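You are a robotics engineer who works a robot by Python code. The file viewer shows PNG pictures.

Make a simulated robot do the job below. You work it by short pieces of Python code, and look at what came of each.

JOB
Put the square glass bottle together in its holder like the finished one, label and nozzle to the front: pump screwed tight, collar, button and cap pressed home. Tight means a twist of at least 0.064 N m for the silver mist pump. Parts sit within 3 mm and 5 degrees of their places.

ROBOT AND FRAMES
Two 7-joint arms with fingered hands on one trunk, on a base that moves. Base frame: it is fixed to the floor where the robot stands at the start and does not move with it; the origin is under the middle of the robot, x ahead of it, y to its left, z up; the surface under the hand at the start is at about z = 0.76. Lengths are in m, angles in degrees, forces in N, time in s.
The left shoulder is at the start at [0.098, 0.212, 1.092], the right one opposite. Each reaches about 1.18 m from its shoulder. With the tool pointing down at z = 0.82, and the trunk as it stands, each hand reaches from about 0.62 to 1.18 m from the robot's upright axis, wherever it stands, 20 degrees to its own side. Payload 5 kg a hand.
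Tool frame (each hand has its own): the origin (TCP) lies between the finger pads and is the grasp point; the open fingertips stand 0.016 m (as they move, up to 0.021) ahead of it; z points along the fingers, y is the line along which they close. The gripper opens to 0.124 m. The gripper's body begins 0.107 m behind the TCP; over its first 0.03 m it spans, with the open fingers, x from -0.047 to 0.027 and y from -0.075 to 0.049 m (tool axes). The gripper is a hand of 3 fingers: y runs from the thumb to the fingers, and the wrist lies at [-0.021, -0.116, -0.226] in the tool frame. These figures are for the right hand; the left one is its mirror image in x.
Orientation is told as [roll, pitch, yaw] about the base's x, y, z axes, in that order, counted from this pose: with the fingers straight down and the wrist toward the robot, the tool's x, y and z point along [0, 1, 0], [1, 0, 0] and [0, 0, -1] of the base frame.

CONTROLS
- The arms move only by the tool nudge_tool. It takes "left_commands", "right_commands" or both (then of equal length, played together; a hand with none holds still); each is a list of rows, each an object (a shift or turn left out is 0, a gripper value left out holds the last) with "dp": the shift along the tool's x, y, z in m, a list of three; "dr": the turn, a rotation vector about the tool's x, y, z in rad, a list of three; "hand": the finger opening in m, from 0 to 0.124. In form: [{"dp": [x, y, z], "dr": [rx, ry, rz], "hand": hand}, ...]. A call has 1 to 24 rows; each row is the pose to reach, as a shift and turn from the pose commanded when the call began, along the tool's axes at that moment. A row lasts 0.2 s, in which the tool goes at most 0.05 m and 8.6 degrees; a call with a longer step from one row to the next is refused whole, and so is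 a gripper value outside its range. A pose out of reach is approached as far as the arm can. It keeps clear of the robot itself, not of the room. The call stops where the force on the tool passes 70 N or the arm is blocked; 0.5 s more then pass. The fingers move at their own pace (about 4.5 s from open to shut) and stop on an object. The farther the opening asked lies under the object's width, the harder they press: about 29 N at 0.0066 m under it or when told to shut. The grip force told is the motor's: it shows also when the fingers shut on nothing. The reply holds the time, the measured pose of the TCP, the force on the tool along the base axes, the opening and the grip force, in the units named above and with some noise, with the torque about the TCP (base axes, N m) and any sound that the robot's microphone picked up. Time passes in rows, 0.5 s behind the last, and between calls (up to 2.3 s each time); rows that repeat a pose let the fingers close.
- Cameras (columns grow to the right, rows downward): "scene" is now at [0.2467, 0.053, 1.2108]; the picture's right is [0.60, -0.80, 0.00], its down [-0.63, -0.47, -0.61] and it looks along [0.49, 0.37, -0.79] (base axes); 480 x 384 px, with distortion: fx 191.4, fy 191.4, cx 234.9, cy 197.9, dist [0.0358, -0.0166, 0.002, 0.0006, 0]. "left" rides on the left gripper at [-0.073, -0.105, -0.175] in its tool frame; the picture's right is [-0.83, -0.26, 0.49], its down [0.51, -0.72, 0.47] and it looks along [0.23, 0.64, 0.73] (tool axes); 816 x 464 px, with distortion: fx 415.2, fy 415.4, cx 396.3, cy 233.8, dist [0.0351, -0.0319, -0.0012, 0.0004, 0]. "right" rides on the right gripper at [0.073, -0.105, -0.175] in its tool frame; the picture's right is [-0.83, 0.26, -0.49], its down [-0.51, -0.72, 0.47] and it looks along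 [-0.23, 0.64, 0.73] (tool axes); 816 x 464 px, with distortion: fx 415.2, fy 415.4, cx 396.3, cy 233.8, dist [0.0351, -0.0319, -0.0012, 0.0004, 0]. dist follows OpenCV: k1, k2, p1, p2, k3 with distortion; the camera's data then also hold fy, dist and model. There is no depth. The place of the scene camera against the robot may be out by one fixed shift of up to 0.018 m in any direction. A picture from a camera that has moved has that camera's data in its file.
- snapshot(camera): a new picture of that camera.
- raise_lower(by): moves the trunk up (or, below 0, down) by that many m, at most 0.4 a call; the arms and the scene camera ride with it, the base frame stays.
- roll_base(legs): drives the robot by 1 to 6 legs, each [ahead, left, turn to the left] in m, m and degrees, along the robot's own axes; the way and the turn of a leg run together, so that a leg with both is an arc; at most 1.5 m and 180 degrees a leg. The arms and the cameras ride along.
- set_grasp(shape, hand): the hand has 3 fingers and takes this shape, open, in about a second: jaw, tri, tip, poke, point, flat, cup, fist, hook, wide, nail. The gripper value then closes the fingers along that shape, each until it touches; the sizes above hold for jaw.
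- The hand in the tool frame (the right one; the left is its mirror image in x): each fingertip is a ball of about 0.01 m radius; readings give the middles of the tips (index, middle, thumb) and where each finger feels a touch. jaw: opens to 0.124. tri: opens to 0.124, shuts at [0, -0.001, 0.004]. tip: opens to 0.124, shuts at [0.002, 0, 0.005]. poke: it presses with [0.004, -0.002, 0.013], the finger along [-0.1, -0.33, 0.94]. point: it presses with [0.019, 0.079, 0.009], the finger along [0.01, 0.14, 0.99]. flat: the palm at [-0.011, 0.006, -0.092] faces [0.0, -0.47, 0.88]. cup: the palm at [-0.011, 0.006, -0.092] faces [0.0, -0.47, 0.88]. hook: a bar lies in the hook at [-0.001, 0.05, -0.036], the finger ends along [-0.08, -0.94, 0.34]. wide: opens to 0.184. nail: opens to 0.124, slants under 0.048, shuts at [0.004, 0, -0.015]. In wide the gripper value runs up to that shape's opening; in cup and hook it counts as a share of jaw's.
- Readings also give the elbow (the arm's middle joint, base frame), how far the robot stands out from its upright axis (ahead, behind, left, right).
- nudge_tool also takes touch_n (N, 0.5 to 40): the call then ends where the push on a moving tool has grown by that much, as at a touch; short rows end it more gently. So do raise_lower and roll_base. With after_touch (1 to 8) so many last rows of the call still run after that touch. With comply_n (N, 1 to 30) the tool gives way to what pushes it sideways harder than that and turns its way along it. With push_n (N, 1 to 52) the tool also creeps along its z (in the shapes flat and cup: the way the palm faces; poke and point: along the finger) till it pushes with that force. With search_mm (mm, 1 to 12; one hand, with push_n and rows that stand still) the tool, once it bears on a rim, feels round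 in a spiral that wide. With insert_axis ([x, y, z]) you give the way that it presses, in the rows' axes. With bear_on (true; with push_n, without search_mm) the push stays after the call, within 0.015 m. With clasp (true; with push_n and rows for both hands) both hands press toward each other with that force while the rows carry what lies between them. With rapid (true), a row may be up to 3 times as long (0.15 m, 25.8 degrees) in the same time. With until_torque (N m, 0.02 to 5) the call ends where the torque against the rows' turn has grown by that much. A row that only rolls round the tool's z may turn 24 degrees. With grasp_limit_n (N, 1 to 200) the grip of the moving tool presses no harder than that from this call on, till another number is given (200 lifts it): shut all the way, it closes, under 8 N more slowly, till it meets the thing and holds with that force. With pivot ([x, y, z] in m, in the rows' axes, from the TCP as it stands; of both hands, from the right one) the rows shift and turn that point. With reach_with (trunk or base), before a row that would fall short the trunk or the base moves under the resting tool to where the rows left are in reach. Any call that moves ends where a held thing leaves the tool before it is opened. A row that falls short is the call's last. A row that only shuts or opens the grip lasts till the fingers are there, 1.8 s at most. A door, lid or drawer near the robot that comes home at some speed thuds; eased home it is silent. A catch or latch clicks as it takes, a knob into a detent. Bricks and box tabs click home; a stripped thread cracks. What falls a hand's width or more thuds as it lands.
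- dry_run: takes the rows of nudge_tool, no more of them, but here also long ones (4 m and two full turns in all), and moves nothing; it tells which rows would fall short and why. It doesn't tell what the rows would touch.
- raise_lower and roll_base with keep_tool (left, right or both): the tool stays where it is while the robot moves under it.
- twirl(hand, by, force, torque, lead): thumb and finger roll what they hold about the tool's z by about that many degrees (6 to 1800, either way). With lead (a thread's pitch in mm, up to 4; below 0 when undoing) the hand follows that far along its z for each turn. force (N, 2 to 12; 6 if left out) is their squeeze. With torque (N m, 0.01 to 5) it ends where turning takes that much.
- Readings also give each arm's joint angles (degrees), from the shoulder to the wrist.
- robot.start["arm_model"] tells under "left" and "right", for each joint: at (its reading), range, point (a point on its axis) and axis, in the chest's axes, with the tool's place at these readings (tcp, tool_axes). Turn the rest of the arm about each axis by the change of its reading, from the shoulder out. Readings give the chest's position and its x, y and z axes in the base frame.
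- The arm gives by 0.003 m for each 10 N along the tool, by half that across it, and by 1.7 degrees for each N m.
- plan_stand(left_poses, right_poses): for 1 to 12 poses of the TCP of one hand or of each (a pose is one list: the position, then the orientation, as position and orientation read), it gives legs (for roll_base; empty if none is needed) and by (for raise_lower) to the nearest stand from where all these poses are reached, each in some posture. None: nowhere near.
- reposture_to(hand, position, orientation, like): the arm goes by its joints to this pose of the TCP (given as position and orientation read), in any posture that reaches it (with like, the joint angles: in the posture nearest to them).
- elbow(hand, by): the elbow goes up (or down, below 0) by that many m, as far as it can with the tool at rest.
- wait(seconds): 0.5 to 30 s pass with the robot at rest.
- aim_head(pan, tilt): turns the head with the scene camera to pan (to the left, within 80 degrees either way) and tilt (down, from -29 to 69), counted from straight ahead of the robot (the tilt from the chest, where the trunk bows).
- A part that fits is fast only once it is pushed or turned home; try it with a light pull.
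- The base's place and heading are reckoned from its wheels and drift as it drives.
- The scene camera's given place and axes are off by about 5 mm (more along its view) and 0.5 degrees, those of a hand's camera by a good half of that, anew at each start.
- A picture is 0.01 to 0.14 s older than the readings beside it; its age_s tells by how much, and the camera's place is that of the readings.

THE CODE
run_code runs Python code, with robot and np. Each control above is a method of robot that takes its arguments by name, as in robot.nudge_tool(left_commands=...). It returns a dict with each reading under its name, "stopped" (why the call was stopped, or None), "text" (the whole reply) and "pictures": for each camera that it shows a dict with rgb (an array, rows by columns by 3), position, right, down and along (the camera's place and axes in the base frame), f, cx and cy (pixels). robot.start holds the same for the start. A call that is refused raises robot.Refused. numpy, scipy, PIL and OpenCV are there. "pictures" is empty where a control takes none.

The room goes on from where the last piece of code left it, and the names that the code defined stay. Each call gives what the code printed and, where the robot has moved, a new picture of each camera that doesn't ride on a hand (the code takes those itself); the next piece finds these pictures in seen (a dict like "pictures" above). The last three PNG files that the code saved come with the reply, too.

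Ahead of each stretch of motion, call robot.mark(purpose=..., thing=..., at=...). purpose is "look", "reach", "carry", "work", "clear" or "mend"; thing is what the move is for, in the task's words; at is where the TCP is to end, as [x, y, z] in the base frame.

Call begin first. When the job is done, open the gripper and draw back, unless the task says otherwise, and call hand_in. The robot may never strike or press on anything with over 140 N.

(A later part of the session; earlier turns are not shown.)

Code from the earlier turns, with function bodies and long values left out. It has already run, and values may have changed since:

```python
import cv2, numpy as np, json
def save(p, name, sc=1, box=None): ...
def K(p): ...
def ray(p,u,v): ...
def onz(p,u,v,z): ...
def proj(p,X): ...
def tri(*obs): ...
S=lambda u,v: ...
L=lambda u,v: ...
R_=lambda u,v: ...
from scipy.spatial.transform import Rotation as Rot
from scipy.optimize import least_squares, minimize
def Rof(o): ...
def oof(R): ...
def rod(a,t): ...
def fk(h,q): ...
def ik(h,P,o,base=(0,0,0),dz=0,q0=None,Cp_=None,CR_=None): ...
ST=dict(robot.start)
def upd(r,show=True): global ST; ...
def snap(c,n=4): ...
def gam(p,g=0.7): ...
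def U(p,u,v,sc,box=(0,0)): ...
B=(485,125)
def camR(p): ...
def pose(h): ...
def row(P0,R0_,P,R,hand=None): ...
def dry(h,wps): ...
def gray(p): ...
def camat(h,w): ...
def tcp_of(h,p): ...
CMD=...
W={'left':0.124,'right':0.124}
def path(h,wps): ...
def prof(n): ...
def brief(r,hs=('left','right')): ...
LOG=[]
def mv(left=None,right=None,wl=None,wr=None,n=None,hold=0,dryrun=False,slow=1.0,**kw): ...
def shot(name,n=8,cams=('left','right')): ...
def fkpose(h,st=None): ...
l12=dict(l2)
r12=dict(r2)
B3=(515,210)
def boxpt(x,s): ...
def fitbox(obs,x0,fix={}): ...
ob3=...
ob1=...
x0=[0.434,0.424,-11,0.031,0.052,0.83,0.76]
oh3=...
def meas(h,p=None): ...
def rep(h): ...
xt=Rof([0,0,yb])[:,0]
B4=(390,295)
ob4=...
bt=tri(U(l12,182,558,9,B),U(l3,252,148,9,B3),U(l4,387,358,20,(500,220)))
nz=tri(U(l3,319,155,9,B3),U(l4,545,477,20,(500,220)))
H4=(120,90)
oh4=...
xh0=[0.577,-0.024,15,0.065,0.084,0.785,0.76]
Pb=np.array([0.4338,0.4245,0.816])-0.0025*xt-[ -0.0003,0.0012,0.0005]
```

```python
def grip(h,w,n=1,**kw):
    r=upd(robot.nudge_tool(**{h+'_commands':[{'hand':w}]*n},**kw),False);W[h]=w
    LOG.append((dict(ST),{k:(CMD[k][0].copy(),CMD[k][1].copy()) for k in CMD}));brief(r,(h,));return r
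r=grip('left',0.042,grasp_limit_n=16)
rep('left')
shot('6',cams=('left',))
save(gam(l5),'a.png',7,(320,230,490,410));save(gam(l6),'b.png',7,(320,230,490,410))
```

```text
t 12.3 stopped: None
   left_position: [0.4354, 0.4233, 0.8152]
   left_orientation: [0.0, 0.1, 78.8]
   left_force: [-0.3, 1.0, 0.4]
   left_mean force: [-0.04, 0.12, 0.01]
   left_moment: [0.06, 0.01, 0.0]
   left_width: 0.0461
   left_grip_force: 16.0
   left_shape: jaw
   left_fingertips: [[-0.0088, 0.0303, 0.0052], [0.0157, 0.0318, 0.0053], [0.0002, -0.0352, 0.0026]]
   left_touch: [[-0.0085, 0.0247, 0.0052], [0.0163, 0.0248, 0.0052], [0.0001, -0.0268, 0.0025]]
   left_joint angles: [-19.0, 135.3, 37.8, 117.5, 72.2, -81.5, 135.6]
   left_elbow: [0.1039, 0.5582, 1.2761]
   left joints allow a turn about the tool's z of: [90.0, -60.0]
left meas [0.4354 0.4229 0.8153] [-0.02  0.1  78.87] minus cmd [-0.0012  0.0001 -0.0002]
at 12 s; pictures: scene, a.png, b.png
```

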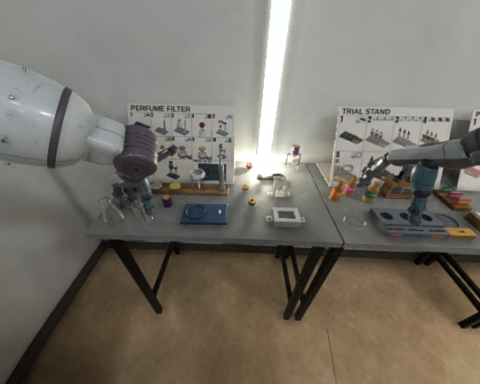

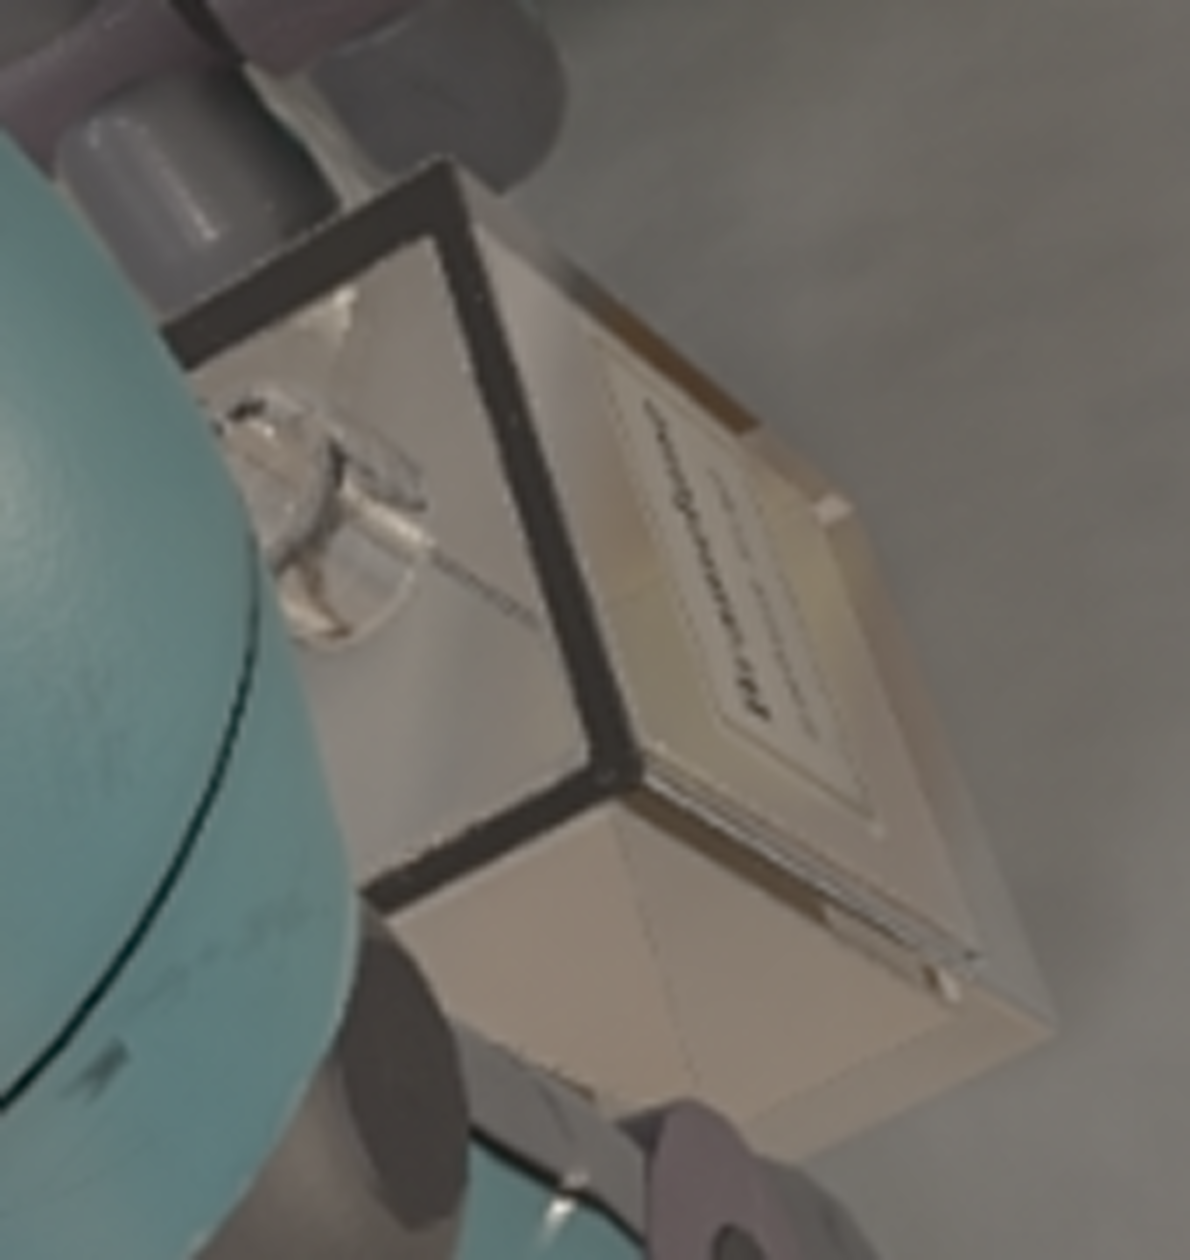

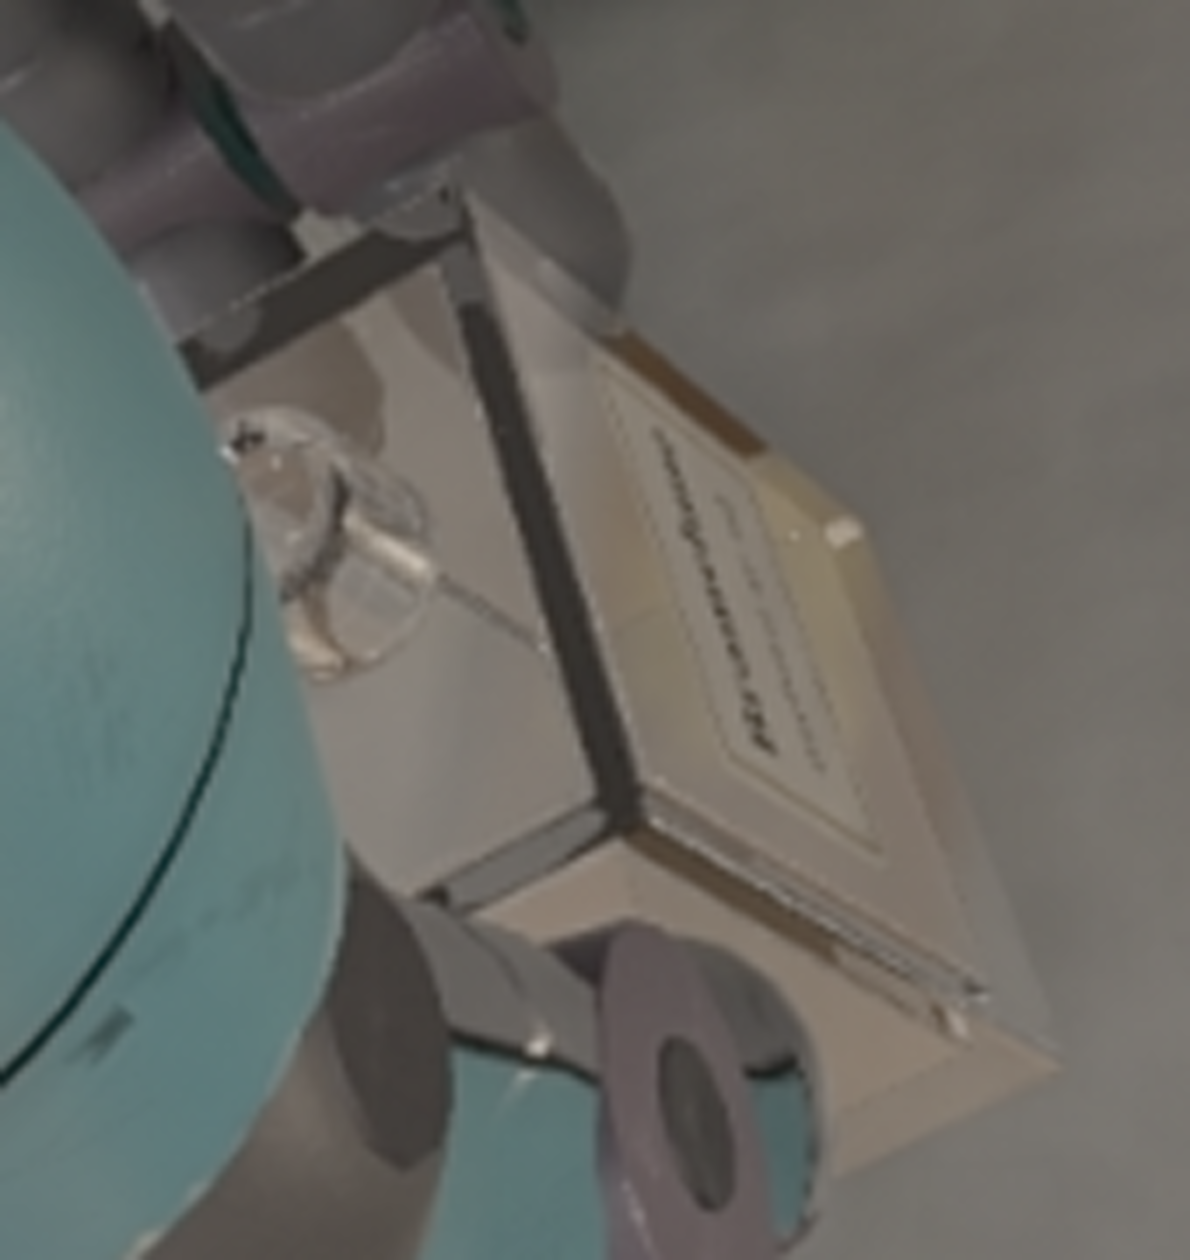

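```python
B5=(320,230)
ob5=[((1,1,1),U(l5,448,147,7,B5)),((1,-1,1),U(l5,648,785,7,B5)),((1,1,0),U(l5,848,495,7,B5)),((1,-1,0),U(l5,1062,1032,7,B5))]
ob6=[((1,1,1),U(l6,459,172,7,B5)),((1,-1,1),U(l6,650,820,7,B5)),((1,1,0),U(l6,860,520,7,B5)),((1,-1,0),U(l6,1068,1068,7,B5))]
x5=fitbox(ob5,x0,{3:0.032,4:0.052});x6=fitbox(ob6,x0,{3:0.032,4:0.052})
x5=fitbox(ob5,x0,{3:0.032,6:0.76});x6=fitbox(ob6,x0,{3:0.032,6:0.76})
Pt,Rt=tcp_of('left',l6);print('in tool',Rt.T@(np.r_[x6[:2],0.811]-Pt),oof(Rt)[2]-x6[2])
Pt5,Rt5=tcp_of('left',l5);print('in tool',Rt5.T@(np.r_[x5[:2],0.811]-Pt5),oof(Rt5)[2]-x5[2])
yh=15.4+180+(oof(Rt)[2]-x6[2])-360
off=Rt.T@(np.r_[x6[:2],0.811]-Pt);off[1]=-0.001;off[2]=0
Ph=np.array([0.5771,-0.0245,0.856])-Rof([0,0,yh])@off
print(Ph,yh)
wps=[[0.437,0.42,0.885,0,0,76],[0.485,0.2,0.90,0,0,0],[Ph[0]-0.005,Ph[1]+0.01,0.885,0,0,yh+8],[*Ph,0,0,yh]]
mv(left=wps,dryrun=True)
```

```text
[  0.4331   0.4241 -11.471    0.032    0.052    0.8336   0.7623] rms px 0.22
[  0.4321   0.4227 -12.3448   0.032    0.052    0.8326   0.7604] rms px 0.22
[  0.4327   0.4252 -11.471    0.032    0.0525   0.832    0.76  ] rms px 0.22
[  0.432    0.4229 -12.3448   0.032    0.0521   0.8323   0.76  ] rms px 0.22
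in tool [ 0.0034 -0.0002  0.0044] 91.28109883115158
in tool [0.0033 0.0024 0.0046] 90.41250049230271
[ 0.5742 -0.0264  0.856 ] -73.31890116884841
21 rows left hand would fall short: row 18, 19, 20, 21 (row 18: joint 2 at its end (1 is at the shoulder); short by 0.014 m and 3.0 degrees; another posture of the arm reaches the last pose; with reach_with the robot looks for a place from which the rows are in reach)
left fingertips at the last pose, as now bent (base frame): [[0.574, -0.058, 0.851], [0.598, -0.052, 0.851], [0.564, 0.008, 0.853]]
at 12 s; pictures: scene
```

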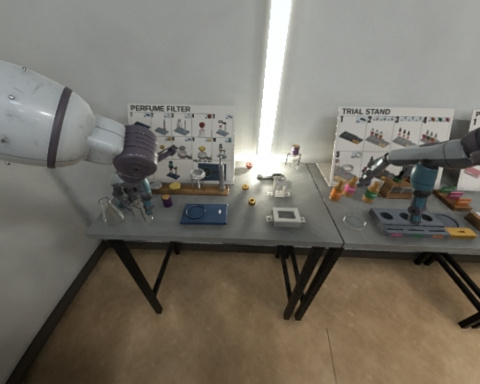

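```python
for hd in (4,0,-3):
    b_=(-0.179,-0.049,hd);q=ST['left_joint angles'];print(hd)
    for P in [[0.5,0.3,0.9,0,0,66],[0.53,0.15,0.9,0,0,0],[*Ph,0,0,yh],[Ph[0],Ph[1],0.815,0,0,yh],[0.577,-0.0245,0.86,0,0,-50],[0.5,0.25,0.92,0,0,-30],[0.525,0.484,0.775,0,0,12]]:
        o=ik('left',P[:3],P[3:],b_,0,q);q=o[0];print('  L',np.round(P,2),*o)
    q=ST['right_joint angles']
    for P in [[0.56,-0.24,0.92,0,0,35],[0.705,0.016,0.84,0,0,30],[0.577,-0.024,0.94,0,0,30],[0.62,0.1,0.775,0,0,30]]:
        o=ik('right',P[:3],P[3:],b_,0,q);q=o[0];print('  R',np.round(P,2),*o)
```

```text
4
  L [ 0.5  0.3  0.9  0.   0.  66. ] [-22. 130.  55. 119.  73. -94. 126.] 17.3 0.0 [0.17 0.54 1.25]
  L [0.53 0.15 0.9  0.   0.   0.  ] [-41. 127.  79. 122.  61. -71.  71.] 20.1 0.0 [0.19 0.55 1.16]
  L [  0.57  -0.03   0.86   0.     0.   -73.32] [-46. 145.  77.  97. 109. -46. -22.] 1.6 0.01 [0.3  0.44 1.15]
  L [  0.57  -0.03   0.82   0.     0.   -73.32] [-47. 146.  74.  97. 109. -42. -23.] 1.0 0.01 [0.3  0.44 1.14]
  L [  0.58  -0.02   0.86   0.     0.   -50.  ] [-45. 144.  77. 104.  85. -45.  18.] 3.2 0.01 [0.29 0.45 1.15]
  L [  0.5    0.25   0.92   0.     0.   -30.  ] [-38. 111.  78. 119.  85. -54.  19.] 25.5 0.0 [0.07 0.61 1.14]
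  L [ 0.52  0.48  0.78  0.    0.   12.  ] [-41. 102.  64. 108.  59. -49.  52.] 25.0 0.0 [0.01 0.64 1.11]
  R [ 0.56 -0.24  0.92  0.    0.   35.  ] [ 97.  59. -46. 116.  73. -77.  18.] 28.2 0.0 [ 0.21 -0.63  0.98]
  R [ 0.7   0.02  0.84  0.    0.   30.  ] [103.  26. -60.  89.  51. -75.  28.] 39.7 0.0 [ 0.36 -0.4   0.94]
  R [ 0.58 -0.02  0.94  0.    0.   30.  ] [106.  34. -56. 111.  57. -88.  38.] 26.7 0.0 [ 0.34 -0.47  0.97]
  R [ 0.62  0.1   0.78  0.    0.   30.  ] [ 99.  22. -66.  97.  42. -77.  40.] 38.2 0.0 [ 0.36 -0.37  0.9 ]
0
  L [ 0.5  0.3  0.9  0.   0.  66. ] [-16. 126.  47. 121.  73. -93. 127.] 21.0 0.0 [0.17 0.53 1.26]
  L [0.53 0.15 0.9  0.   0.   0.  ] [-33. 122.  69. 124.  62. -68.  74.] 20.0 0.0 [0.19 0.55 1.18]
  L [  0.57  -0.03   0.86   0.     0.   -73.32] [-45. 140.  76. 100. 108. -45. -21.] 7.2 0.01 [0.3  0.44 1.15]
  L [  0.57  -0.03   0.82   0.     0.   -73.32] [-46. 141.  72. 100. 108. -41. -22.] 6.5 0.01 [0.31 0.44 1.14]
  L [  0.58  -0.02   0.86   0.     0.   -50.  ] [-44. 138.  76. 107.  83. -45.  20.] 8.7 0.01 [0.3  0.45 1.15]
  L [  0.5    0.25   0.92   0.     0.   -30.  ] [-37. 105.  78. 120.  85. -56.  19.] 23.6 0.0 [0.07 0.61 1.13]
  L [ 0.52  0.48  0.78  0.    0.   12.  ] [-41.  96.  64. 110.  59. -51.  51.] 25.0 0.0 [0.   0.63 1.1 ]
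  R [ 0.56 -0.24  0.92  0.    0.   35.  ] [ 99.  53. -49. 114.  71. -78.  17.] 30.3 0.0 [ 0.2  -0.63  0.98]
  R [ 0.7   0.02  0.84  0.    0.   30.  ] [105.  20. -62.  85.  51. -75.  26.] 40.4 0.0 [ 0.35 -0.4   0.94]
  R [ 0.58 -0.02  0.94  0.    0.   30.  ] [107.  29. -57. 109.  57. -88.  37.] 27.1 0.0 [ 0.33 -0.47  0.97]
  R [ 0.62  0.1   0.78  0.    0.   30.  ] [100.  17. -67.  94.  42. -76.  39.] 38.9 0.0 [ 0.35 -0.37  0.9 ]
-3
  L [ 0.5  0.3  0.9  0.   0.  66. ] [-10. 124.  40. 123.  74. -91. 128.] 21.5 0.0 [0.17 0.53 1.27]
  L [0.53 0.15 0.9  0.   0.   0.  ] [-18. 122.  51. 126.  64. -61.  78.] 18.4 0.0 [0.19 0.53 1.24]
  L [  0.57  -0.03   0.86   0.     0.   -73.32] [-44. 136.  75. 102. 108. -45. -20.] 11.4 0.01 [0.31 0.45 1.15]
  L [  0.57  -0.03   0.82   0.     0.   -73.32] [-45. 136.  71. 102. 107. -41. -21.] 10.6 0.01 [0.31 0.44 1.14]
  L [  0.58  -0.02   0.86   0.     0.   -50.  ] [-43. 134.  75. 109.  83. -46.  20.] 12.9 0.0 [0.3  0.46 1.15]
  L [  0.5    0.25   0.92   0.     0.   -30.  ] [-36. 101.  78. 122.  85. -57.  18.] 22.3 0.0 [0.07 0.61 1.12]
  L [ 0.52  0.48  0.78  0.    0.   12.  ] [-41.  91.  65. 111.  58. -51.  49.] 25.0 0.0 [-0.    0.63  1.09]
  R [ 0.56 -0.24  0.92  0.    0.   35.  ] [101.  49. -51. 112.  71. -78.  16.] 32.0 0.0 [ 0.2  -0.62  0.97]
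  R [ 0.7   0.02  0.84  0.    0.   30.  ] [106.  16. -63.  83.  52. -74.  26.] 39.4 0.0 [ 0.35 -0.39  0.95]
  R [ 0.58 -0.02  0.94  0.    0.   30.  ] [108.  26. -59. 107.  57. -87.  37.] 27.9 0.0 [ 0.33 -0.47  0.98]
  R [ 0.62  0.1   0.78  0.    0.   30.  ] [101.  13. -69.  92.  43. -75.  38.] 36.0 0.0 [ 0.34 -0.36  0.9 ]
at 12 s; pictures: none, as the robot has not moved
```

```python
robot.mark(purpose='carry',thing='square glass bottle',at=[float(Ph[0]),float(Ph[1]),0.816])
P=CMD['left'][0]
r=mv(left=[P[0]-0.003,P[1],0.895,0,0,78.75],n=4)
assert r['stopped'] is None and r['left_grip_force']>8
shot('7',cams=('left',));save(gam(l7),'a.png',7,(320,230,490,410))
r=upd(robot.roll_base(legs=[[0,0,-14]],keep_tool='right'))
for h in CMD: CMD[h]=meas(h);print(h,CMD[h][0],oof(CMD[h][1]))
shot('8')
save(gam(l8),'l.png',1.5);save(r8,'r.png',1.5)
```

```text
t 13.6 stopped: None
   left_position: [0.4331, 0.4252, 0.8951]
   left_orientation: [0.0, 0.2, 78.8]
   left_force: [0.0, 0.0, -0.7]
   left_moment: [0.01, -0.01, 0.03]
   left_width: 0.0456
   left_grip_force: 14.8
   left_shape: jaw
   left_fingertips: [[-0.0088, 0.0303, 0.0052], [0.0157, 0.0318, 0.0053], [0.0002, -0.0352, 0.0026]]
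   left_touch: [[-0.0089, 0.0247, 0.0051], [0.0158, 0.0241, 0.0049], [-0.0001, -0.0279, 0.0046]]
   left_joint angles: [-11.3, 133.8, 39.3, 118.1, 78.2, -85.3, 129.8]
   left_elbow: [0.0699, 0.5591, 1.3065]
   left joints allow a turn about the tool's z of: [280.0, -60.0]
t: 16.1
left_position: [0.5303, 0.2582, 0.8958]
left_orientation: [0.0, 0.2, 64.6]
left_force: [-1.2, 0.5, -1.2]
left_moment: [0.04, -0.01, -0.02]
left_width: 0.0459
left_grip_force: 15.3
left_shape: jaw
left_fingertips: [[-0.0081, 0.0312, 0.0049], [0.0157, 0.0318, 0.0053], [0.0002, -0.0352, 0.0026]]
left_touch: [[-0.0077, 0.0251, 0.0049], [0.0162, 0.0246, 0.0052], [0.0004, -0.0265, 0.0038]]
left_joint angles: [-11.3, 133.9, 39.3, 118.1, 78.2, -85.3, 129.8]
left_elbow: [0.2125, 0.4763, 1.3089]
right_position: [0.5587, -0.2457, 0.9216]
right_orientation: [-0.1, 0.3, 34.6]
right_force: [-0.3, -0.3, 0.3]
right_moment: [0.04, 0.0, -0.01]
right_width: 0.1236
right_grip_force: 0.0
right_shape: jaw
right_fingertips: [[0.0093, 0.0712, 0.0049], [-0.0159, 0.0726, 0.0039], [0.0, -0.0723, 0.002]]
right_joint angles: [99.8, 50.5, -49.2, 112.5, 71.1, -79.1, 16.1]
right_elbow: [0.2004, -0.6266, 0.9696]
trunk travel left (down, up): [-0.281, 0.282]
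robot x, y, heading: [-0.1771, -0.0468, -2.2]
stands out: [0.838, 0.296, 0.636, 0.659]
chest position: [-0.0957, -0.0508, 1.1046]
chest axes: [[0.8096, -0.0299, -0.5862], [0.0369, 0.9993, 0.0], [0.5858, -0.0216, 0.8102]]
head pan, tilt: [5.1, 39.9]
left [0.5308 0.2582 0.8951] [ 0.025   0.0519 64.5657]
right [ 0.559  -0.246   0.9211] [-0.0907  0.2685 34.6499]
at 16 s; pictures: scene, a.png, l.png, r.png
```

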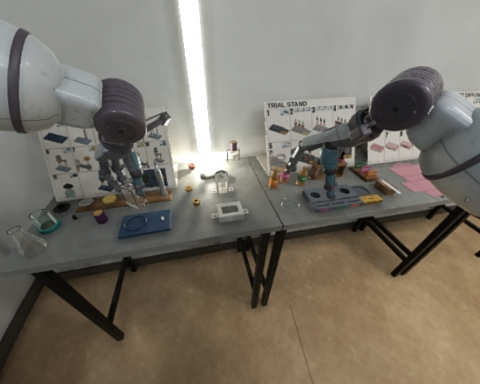

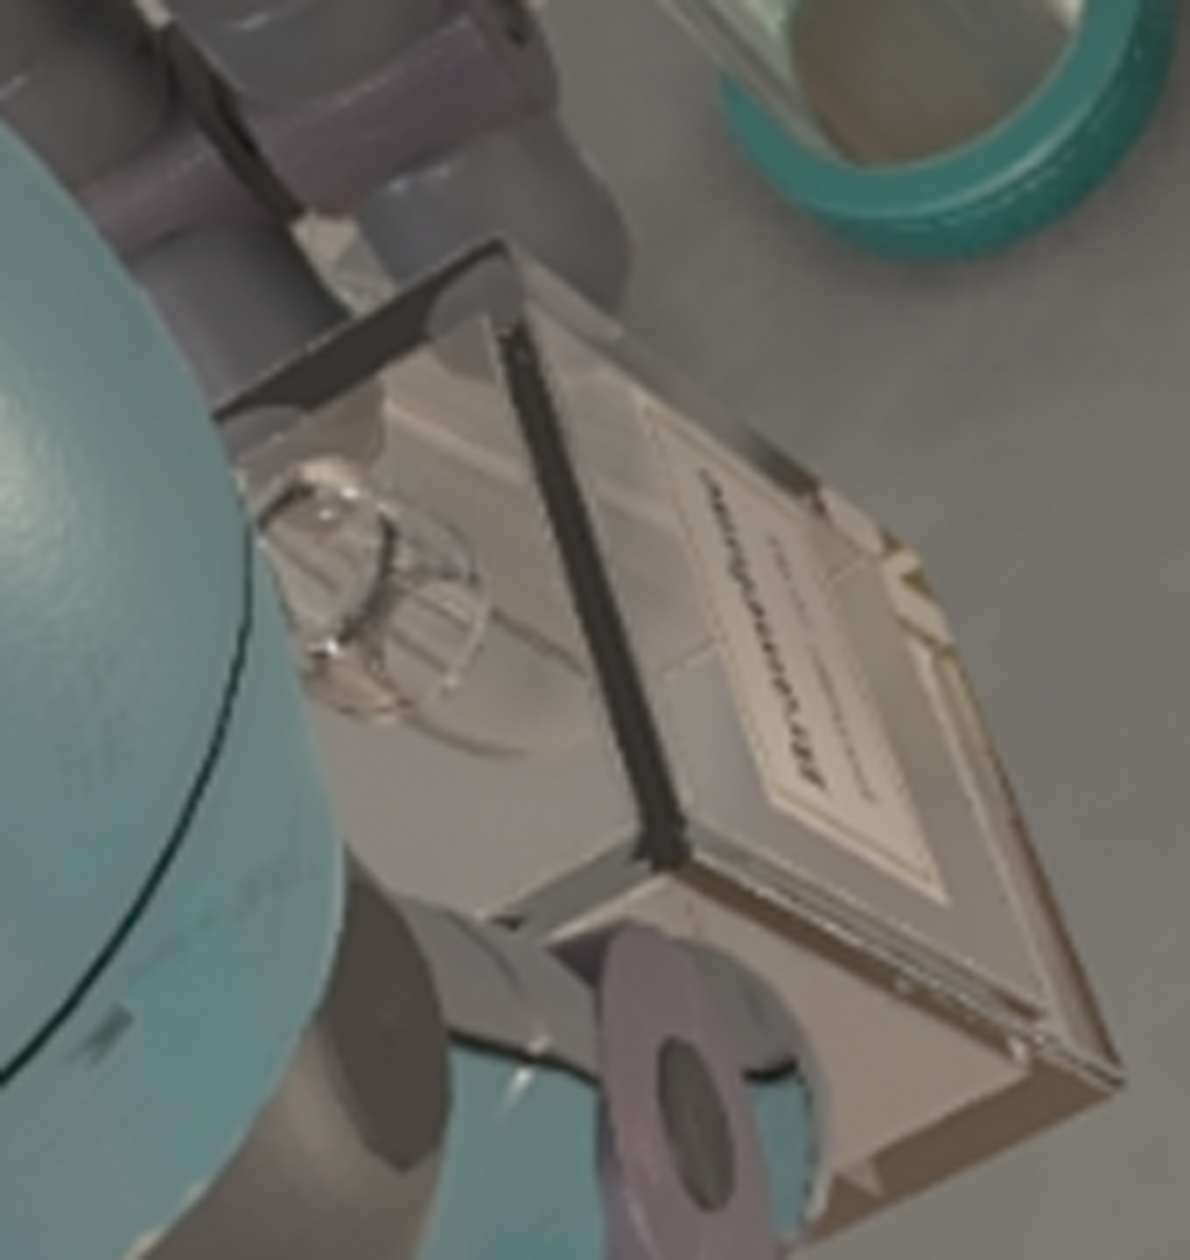

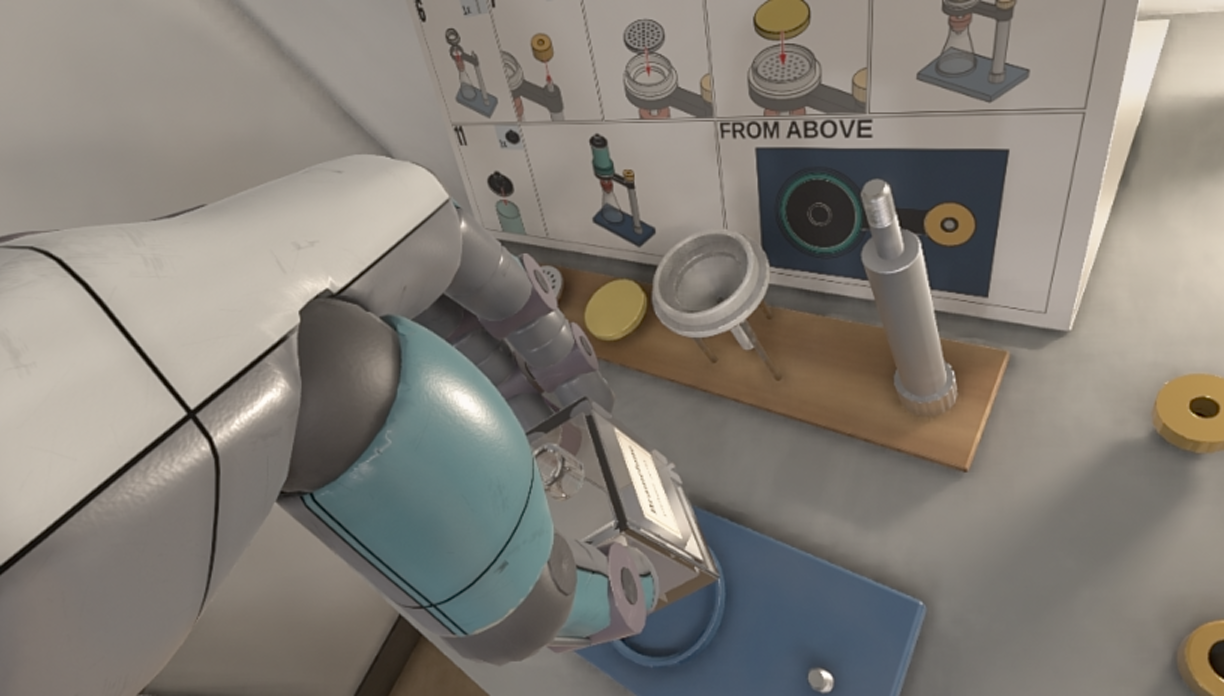

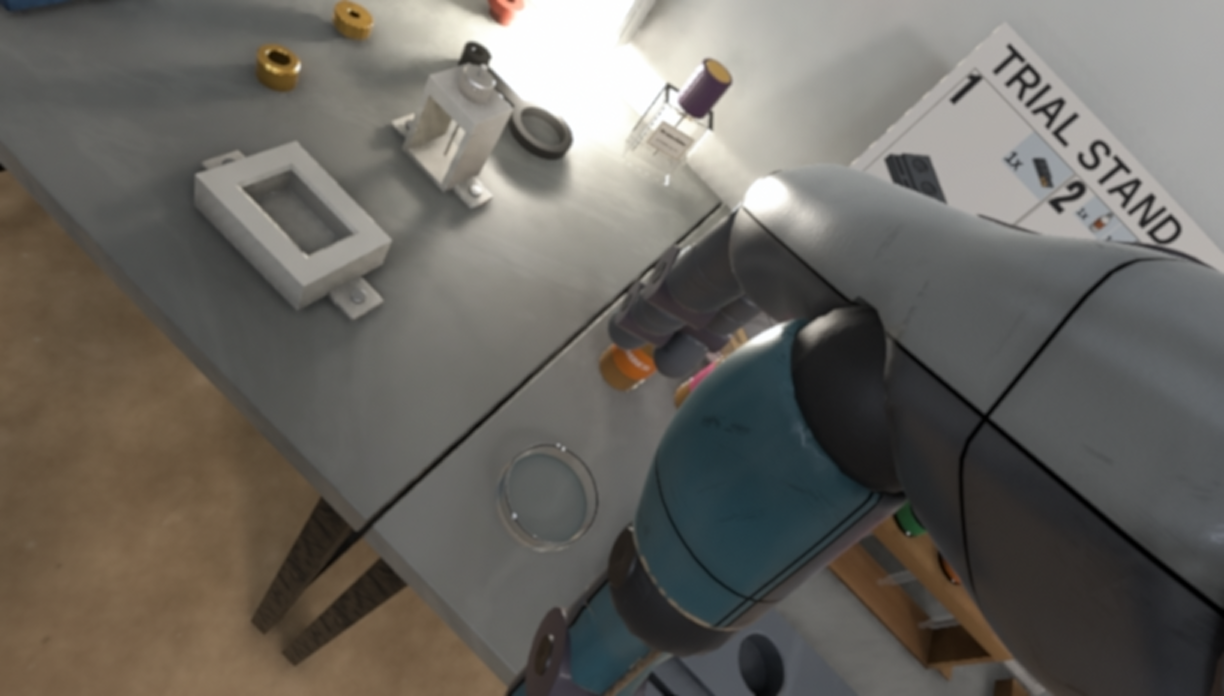

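```python
save(gam(l8),'a.png',7,(320,230,490,410))
save(r8,'b.png',8,(120,85,275,225))
```

```text
at 16 s; pictures: a.png, b.png
```

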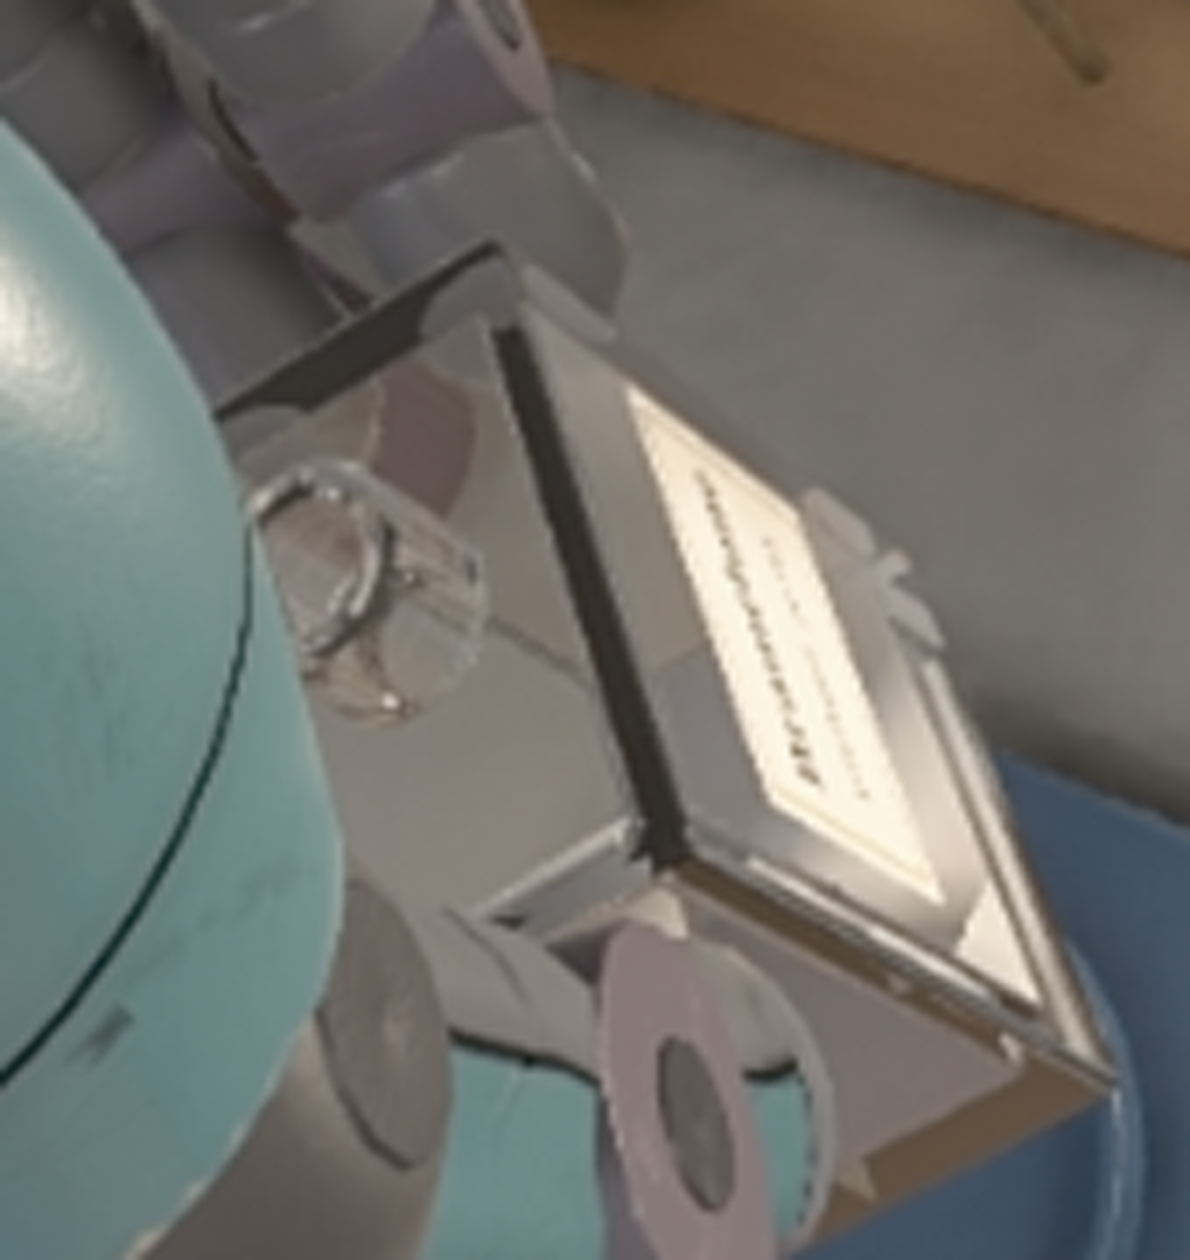

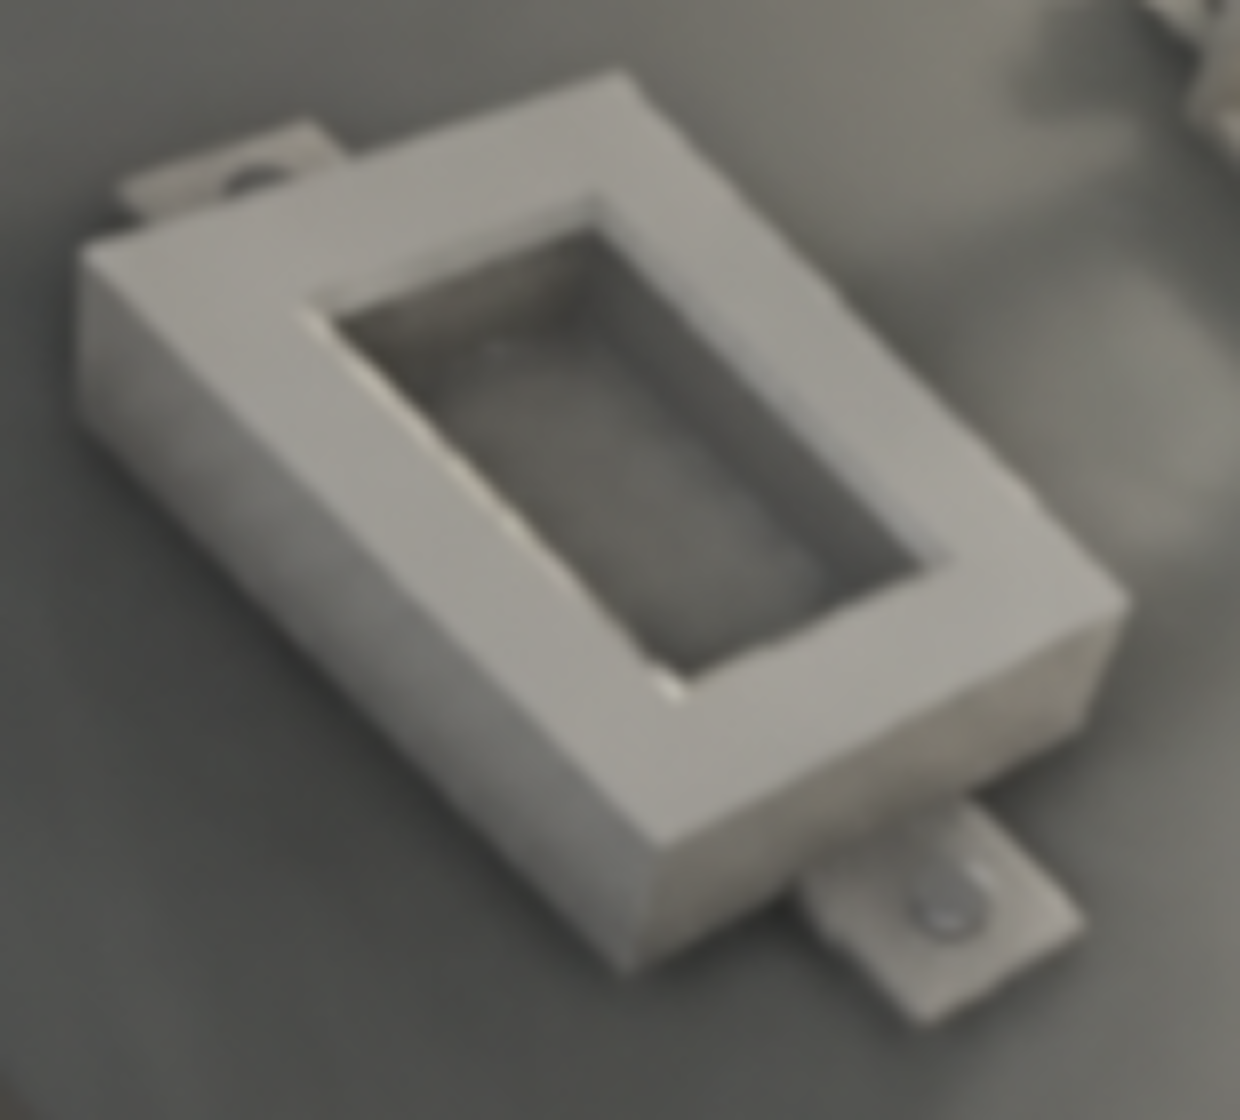

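```python
BD=np.array([0.016,0.026,0.072])
def fit6(h,p,pts,lines,box=B5,sc=7):
    # bottle pose in the tool frame; bottle x = label normal, z up, origin bottom centre
    Pt,Rt=tcp_of(h,p);Rn=np.array([[-1,0,0],[0,1,0],[0,0,-1.]])
    def X(x,s): return Pt+Rt@(x[:3]+Rot.from_rotvec(x[3:]).as_matrix()@Rn@(np.array(s)*BD))
    def res(x):
        o=[proj(p,X(x,s))[0]-U(p,*uv,sc,box)[1:] for s,uv in pts]
        for (s,e),uv in lines:
            a,b=proj(p,[X(x,s),X(x,e)]);d=(b-a)/np.linalg.norm(b-a);q=np.array(U(p,*uv,sc,box)[1:])-a
            o.append([d[0]*q[1]-d[1]*q[0]])
        return np.concatenate(o)
    s=least_squares(res,[0.003,0,0.055,0,0,0],x_scale=[1e-3]*3+[0.01]*3)
    print('bottom centre',s.x[:3],'rot deg',np.degrees(s.x[3:]).round(2),'top',Rt.T@(X(s.x,(0,0,1))-Pt),'rms',np.sqrt(np.mean(s.fun**2)).round(2));return s.x
f6=fit6('left',l6,[((1,1,1),(459,172)),((1,-1,1),(650,820)),((1,1,0),(860,520)),((1,-1,0),(1068,1068))],[(((1,1,1),(-1,1,1)),(178,340)),(((1,-1,0),(-1,-1,0)),(835,1178)),(((1,-1,1),(-1,-1,1)),(480,915))])
f8=fit6('left',l8,[((1,1,1),(503,232)),((1,-1,1),(692,862)),((1,1,0),(908,555)),((1,-1,0),(1122,1088))],[(((1,1,1),(-1,1,1)),(213,405)),(((1,-1,0),(-1,-1,0)),(802,1248)),(((1,-1,1),(-1,-1,1)),(545,940))])
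H8=(120,85)
oh8=[((1,1,1),U(r8,622,64,8,H8)),((1,-1,1),U(r8,1135,599,8,H8)),((-1,-1,1),U(r8,662,853,8,H8)),((-1,1,1),U(r8,80,252,8,H8)),((-1,1,0),U(r8,74,416,8,H8)),((-1,-1,0),U(r8,624,982,8,H8)),((1,-1,0),U(r8,1078,736,8,H8))]
xh8=fitbox(oh8,xh0,{6:0.76})
print('board corner',onz(*U(l8,968,469,1.5),0.7635),onz(*U(r3,197,227,1.5),0.7635),onz(*U(l8,1009,349,1.5),0.766),onz(*U(r3,258,184,1.5),0.766))
print('nut',onz(*U(l8,1204,407,1.5),0.773),onz(*U(r3,326,240,1.5),0.773),onz(*U(r8,354,14,1.5),0.773))
```

```text
bottom centre [ 0.0033 -0.0007  0.0545] rot deg [-0.11  0.21  1.07] top [ 0.0031 -0.0008 -0.0175] rms 0.33
bottom centre [ 0.0022 -0.0015  0.0633] rot deg [ 0.69 -1.74  0.72] top [ 0.0044 -0.0006 -0.0087] rms 0.3
[ 0.5766 -0.0266 15.218   0.0641  0.0834  0.7866  0.76  ] rms px 0.27
board corner [0.6343 0.1994 0.7635] [0.6365 0.1978 0.7635] [0.6921 0.2153 0.766 ] [0.693  0.2133 0.766 ]
nut [0.6975 0.1469 0.773 ] [0.7    0.1476 0.773 ] [0.699  0.1469 0.773 ]
at 16 s; pictures: none, as the robot has not moved
```

```python
Rn=np.array([[-1,0,0],[0,1,0],[0,0,-1.]])
def tool_for_bottle(f,P,yaw):
    Rt=rod([0,0,1],np.radians(yaw+180))@(Rot.from_rotvec(f[3:]).as_matrix()@Rn).T
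    return [*(np.array(P)-Rt@f[:3]),*oof(Rt)]
w=tool_for_bottle(f8,[0.5765,-0.0255,0.799],15.25);print(np.round(w,4))
wps=[[0.525,0.12,0.90,0,0,0],[w[0]-0.004,w[1]+0.008,0.89,w[3],w[4],w[5]+6],w]
r=mv(left=wps,dryrun=True)
assert 'every row is in reach' in r['text']
r=mv(left=wps);rep('left')
shot('9')
save(gam(l9),'l.png',1.5);save(r9,'r.png',6,(110,30,310,220));save(gam(l9),'a.png',5,(320,230,580,464))
```

```text
[  0.5728  -0.0273   0.8622   1.7315  -0.7001 -74.0443]
19 rows every row is in reach
left fingertips at the last pose, as now bent (base frame): [[0.574, -0.059, 0.858], [0.597, -0.054, 0.858], [0.563, 0.007, 0.859]]
t 20.4 stopped: None
   left_position: [0.5743, -0.0283, 0.8625]
   left_orientation: [1.5, -1.0, -73.9]
   left_force: [0.7, -0.7, -1.0]
   left_moment: [0.0, -0.01, 0.02]
   left_width: 0.0452
   left_grip_force: 14.7
   left_shape: jaw
   left_fingertips: [[-0.0081, 0.0312, 0.0049], [0.0157, 0.0318, 0.0053], [0.0013, -0.0359, 0.0028]]
   left_touch: [[-0.0081, 0.0245, 0.0047], [0.0156, 0.0242, 0.0056], [-0.0001, -0.0283, 0.0045]]
   left_joint angles: [-34.9, 139.0, 63.2, 102.5, 115.1, -37.2, -23.9]
   left_elbow: [0.3029, 0.437, 1.2055]
   left joints allow a turn about the tool's z of: [50.0, -20.0]
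left meas [ 0.5742 -0.0278  0.8622] [  1.56  -1.08 -73.84] minus cmd [ 0.0015 -0.0005  0.    ]
at 20 s; pictures: scene, l.png, r.png, a.png
```

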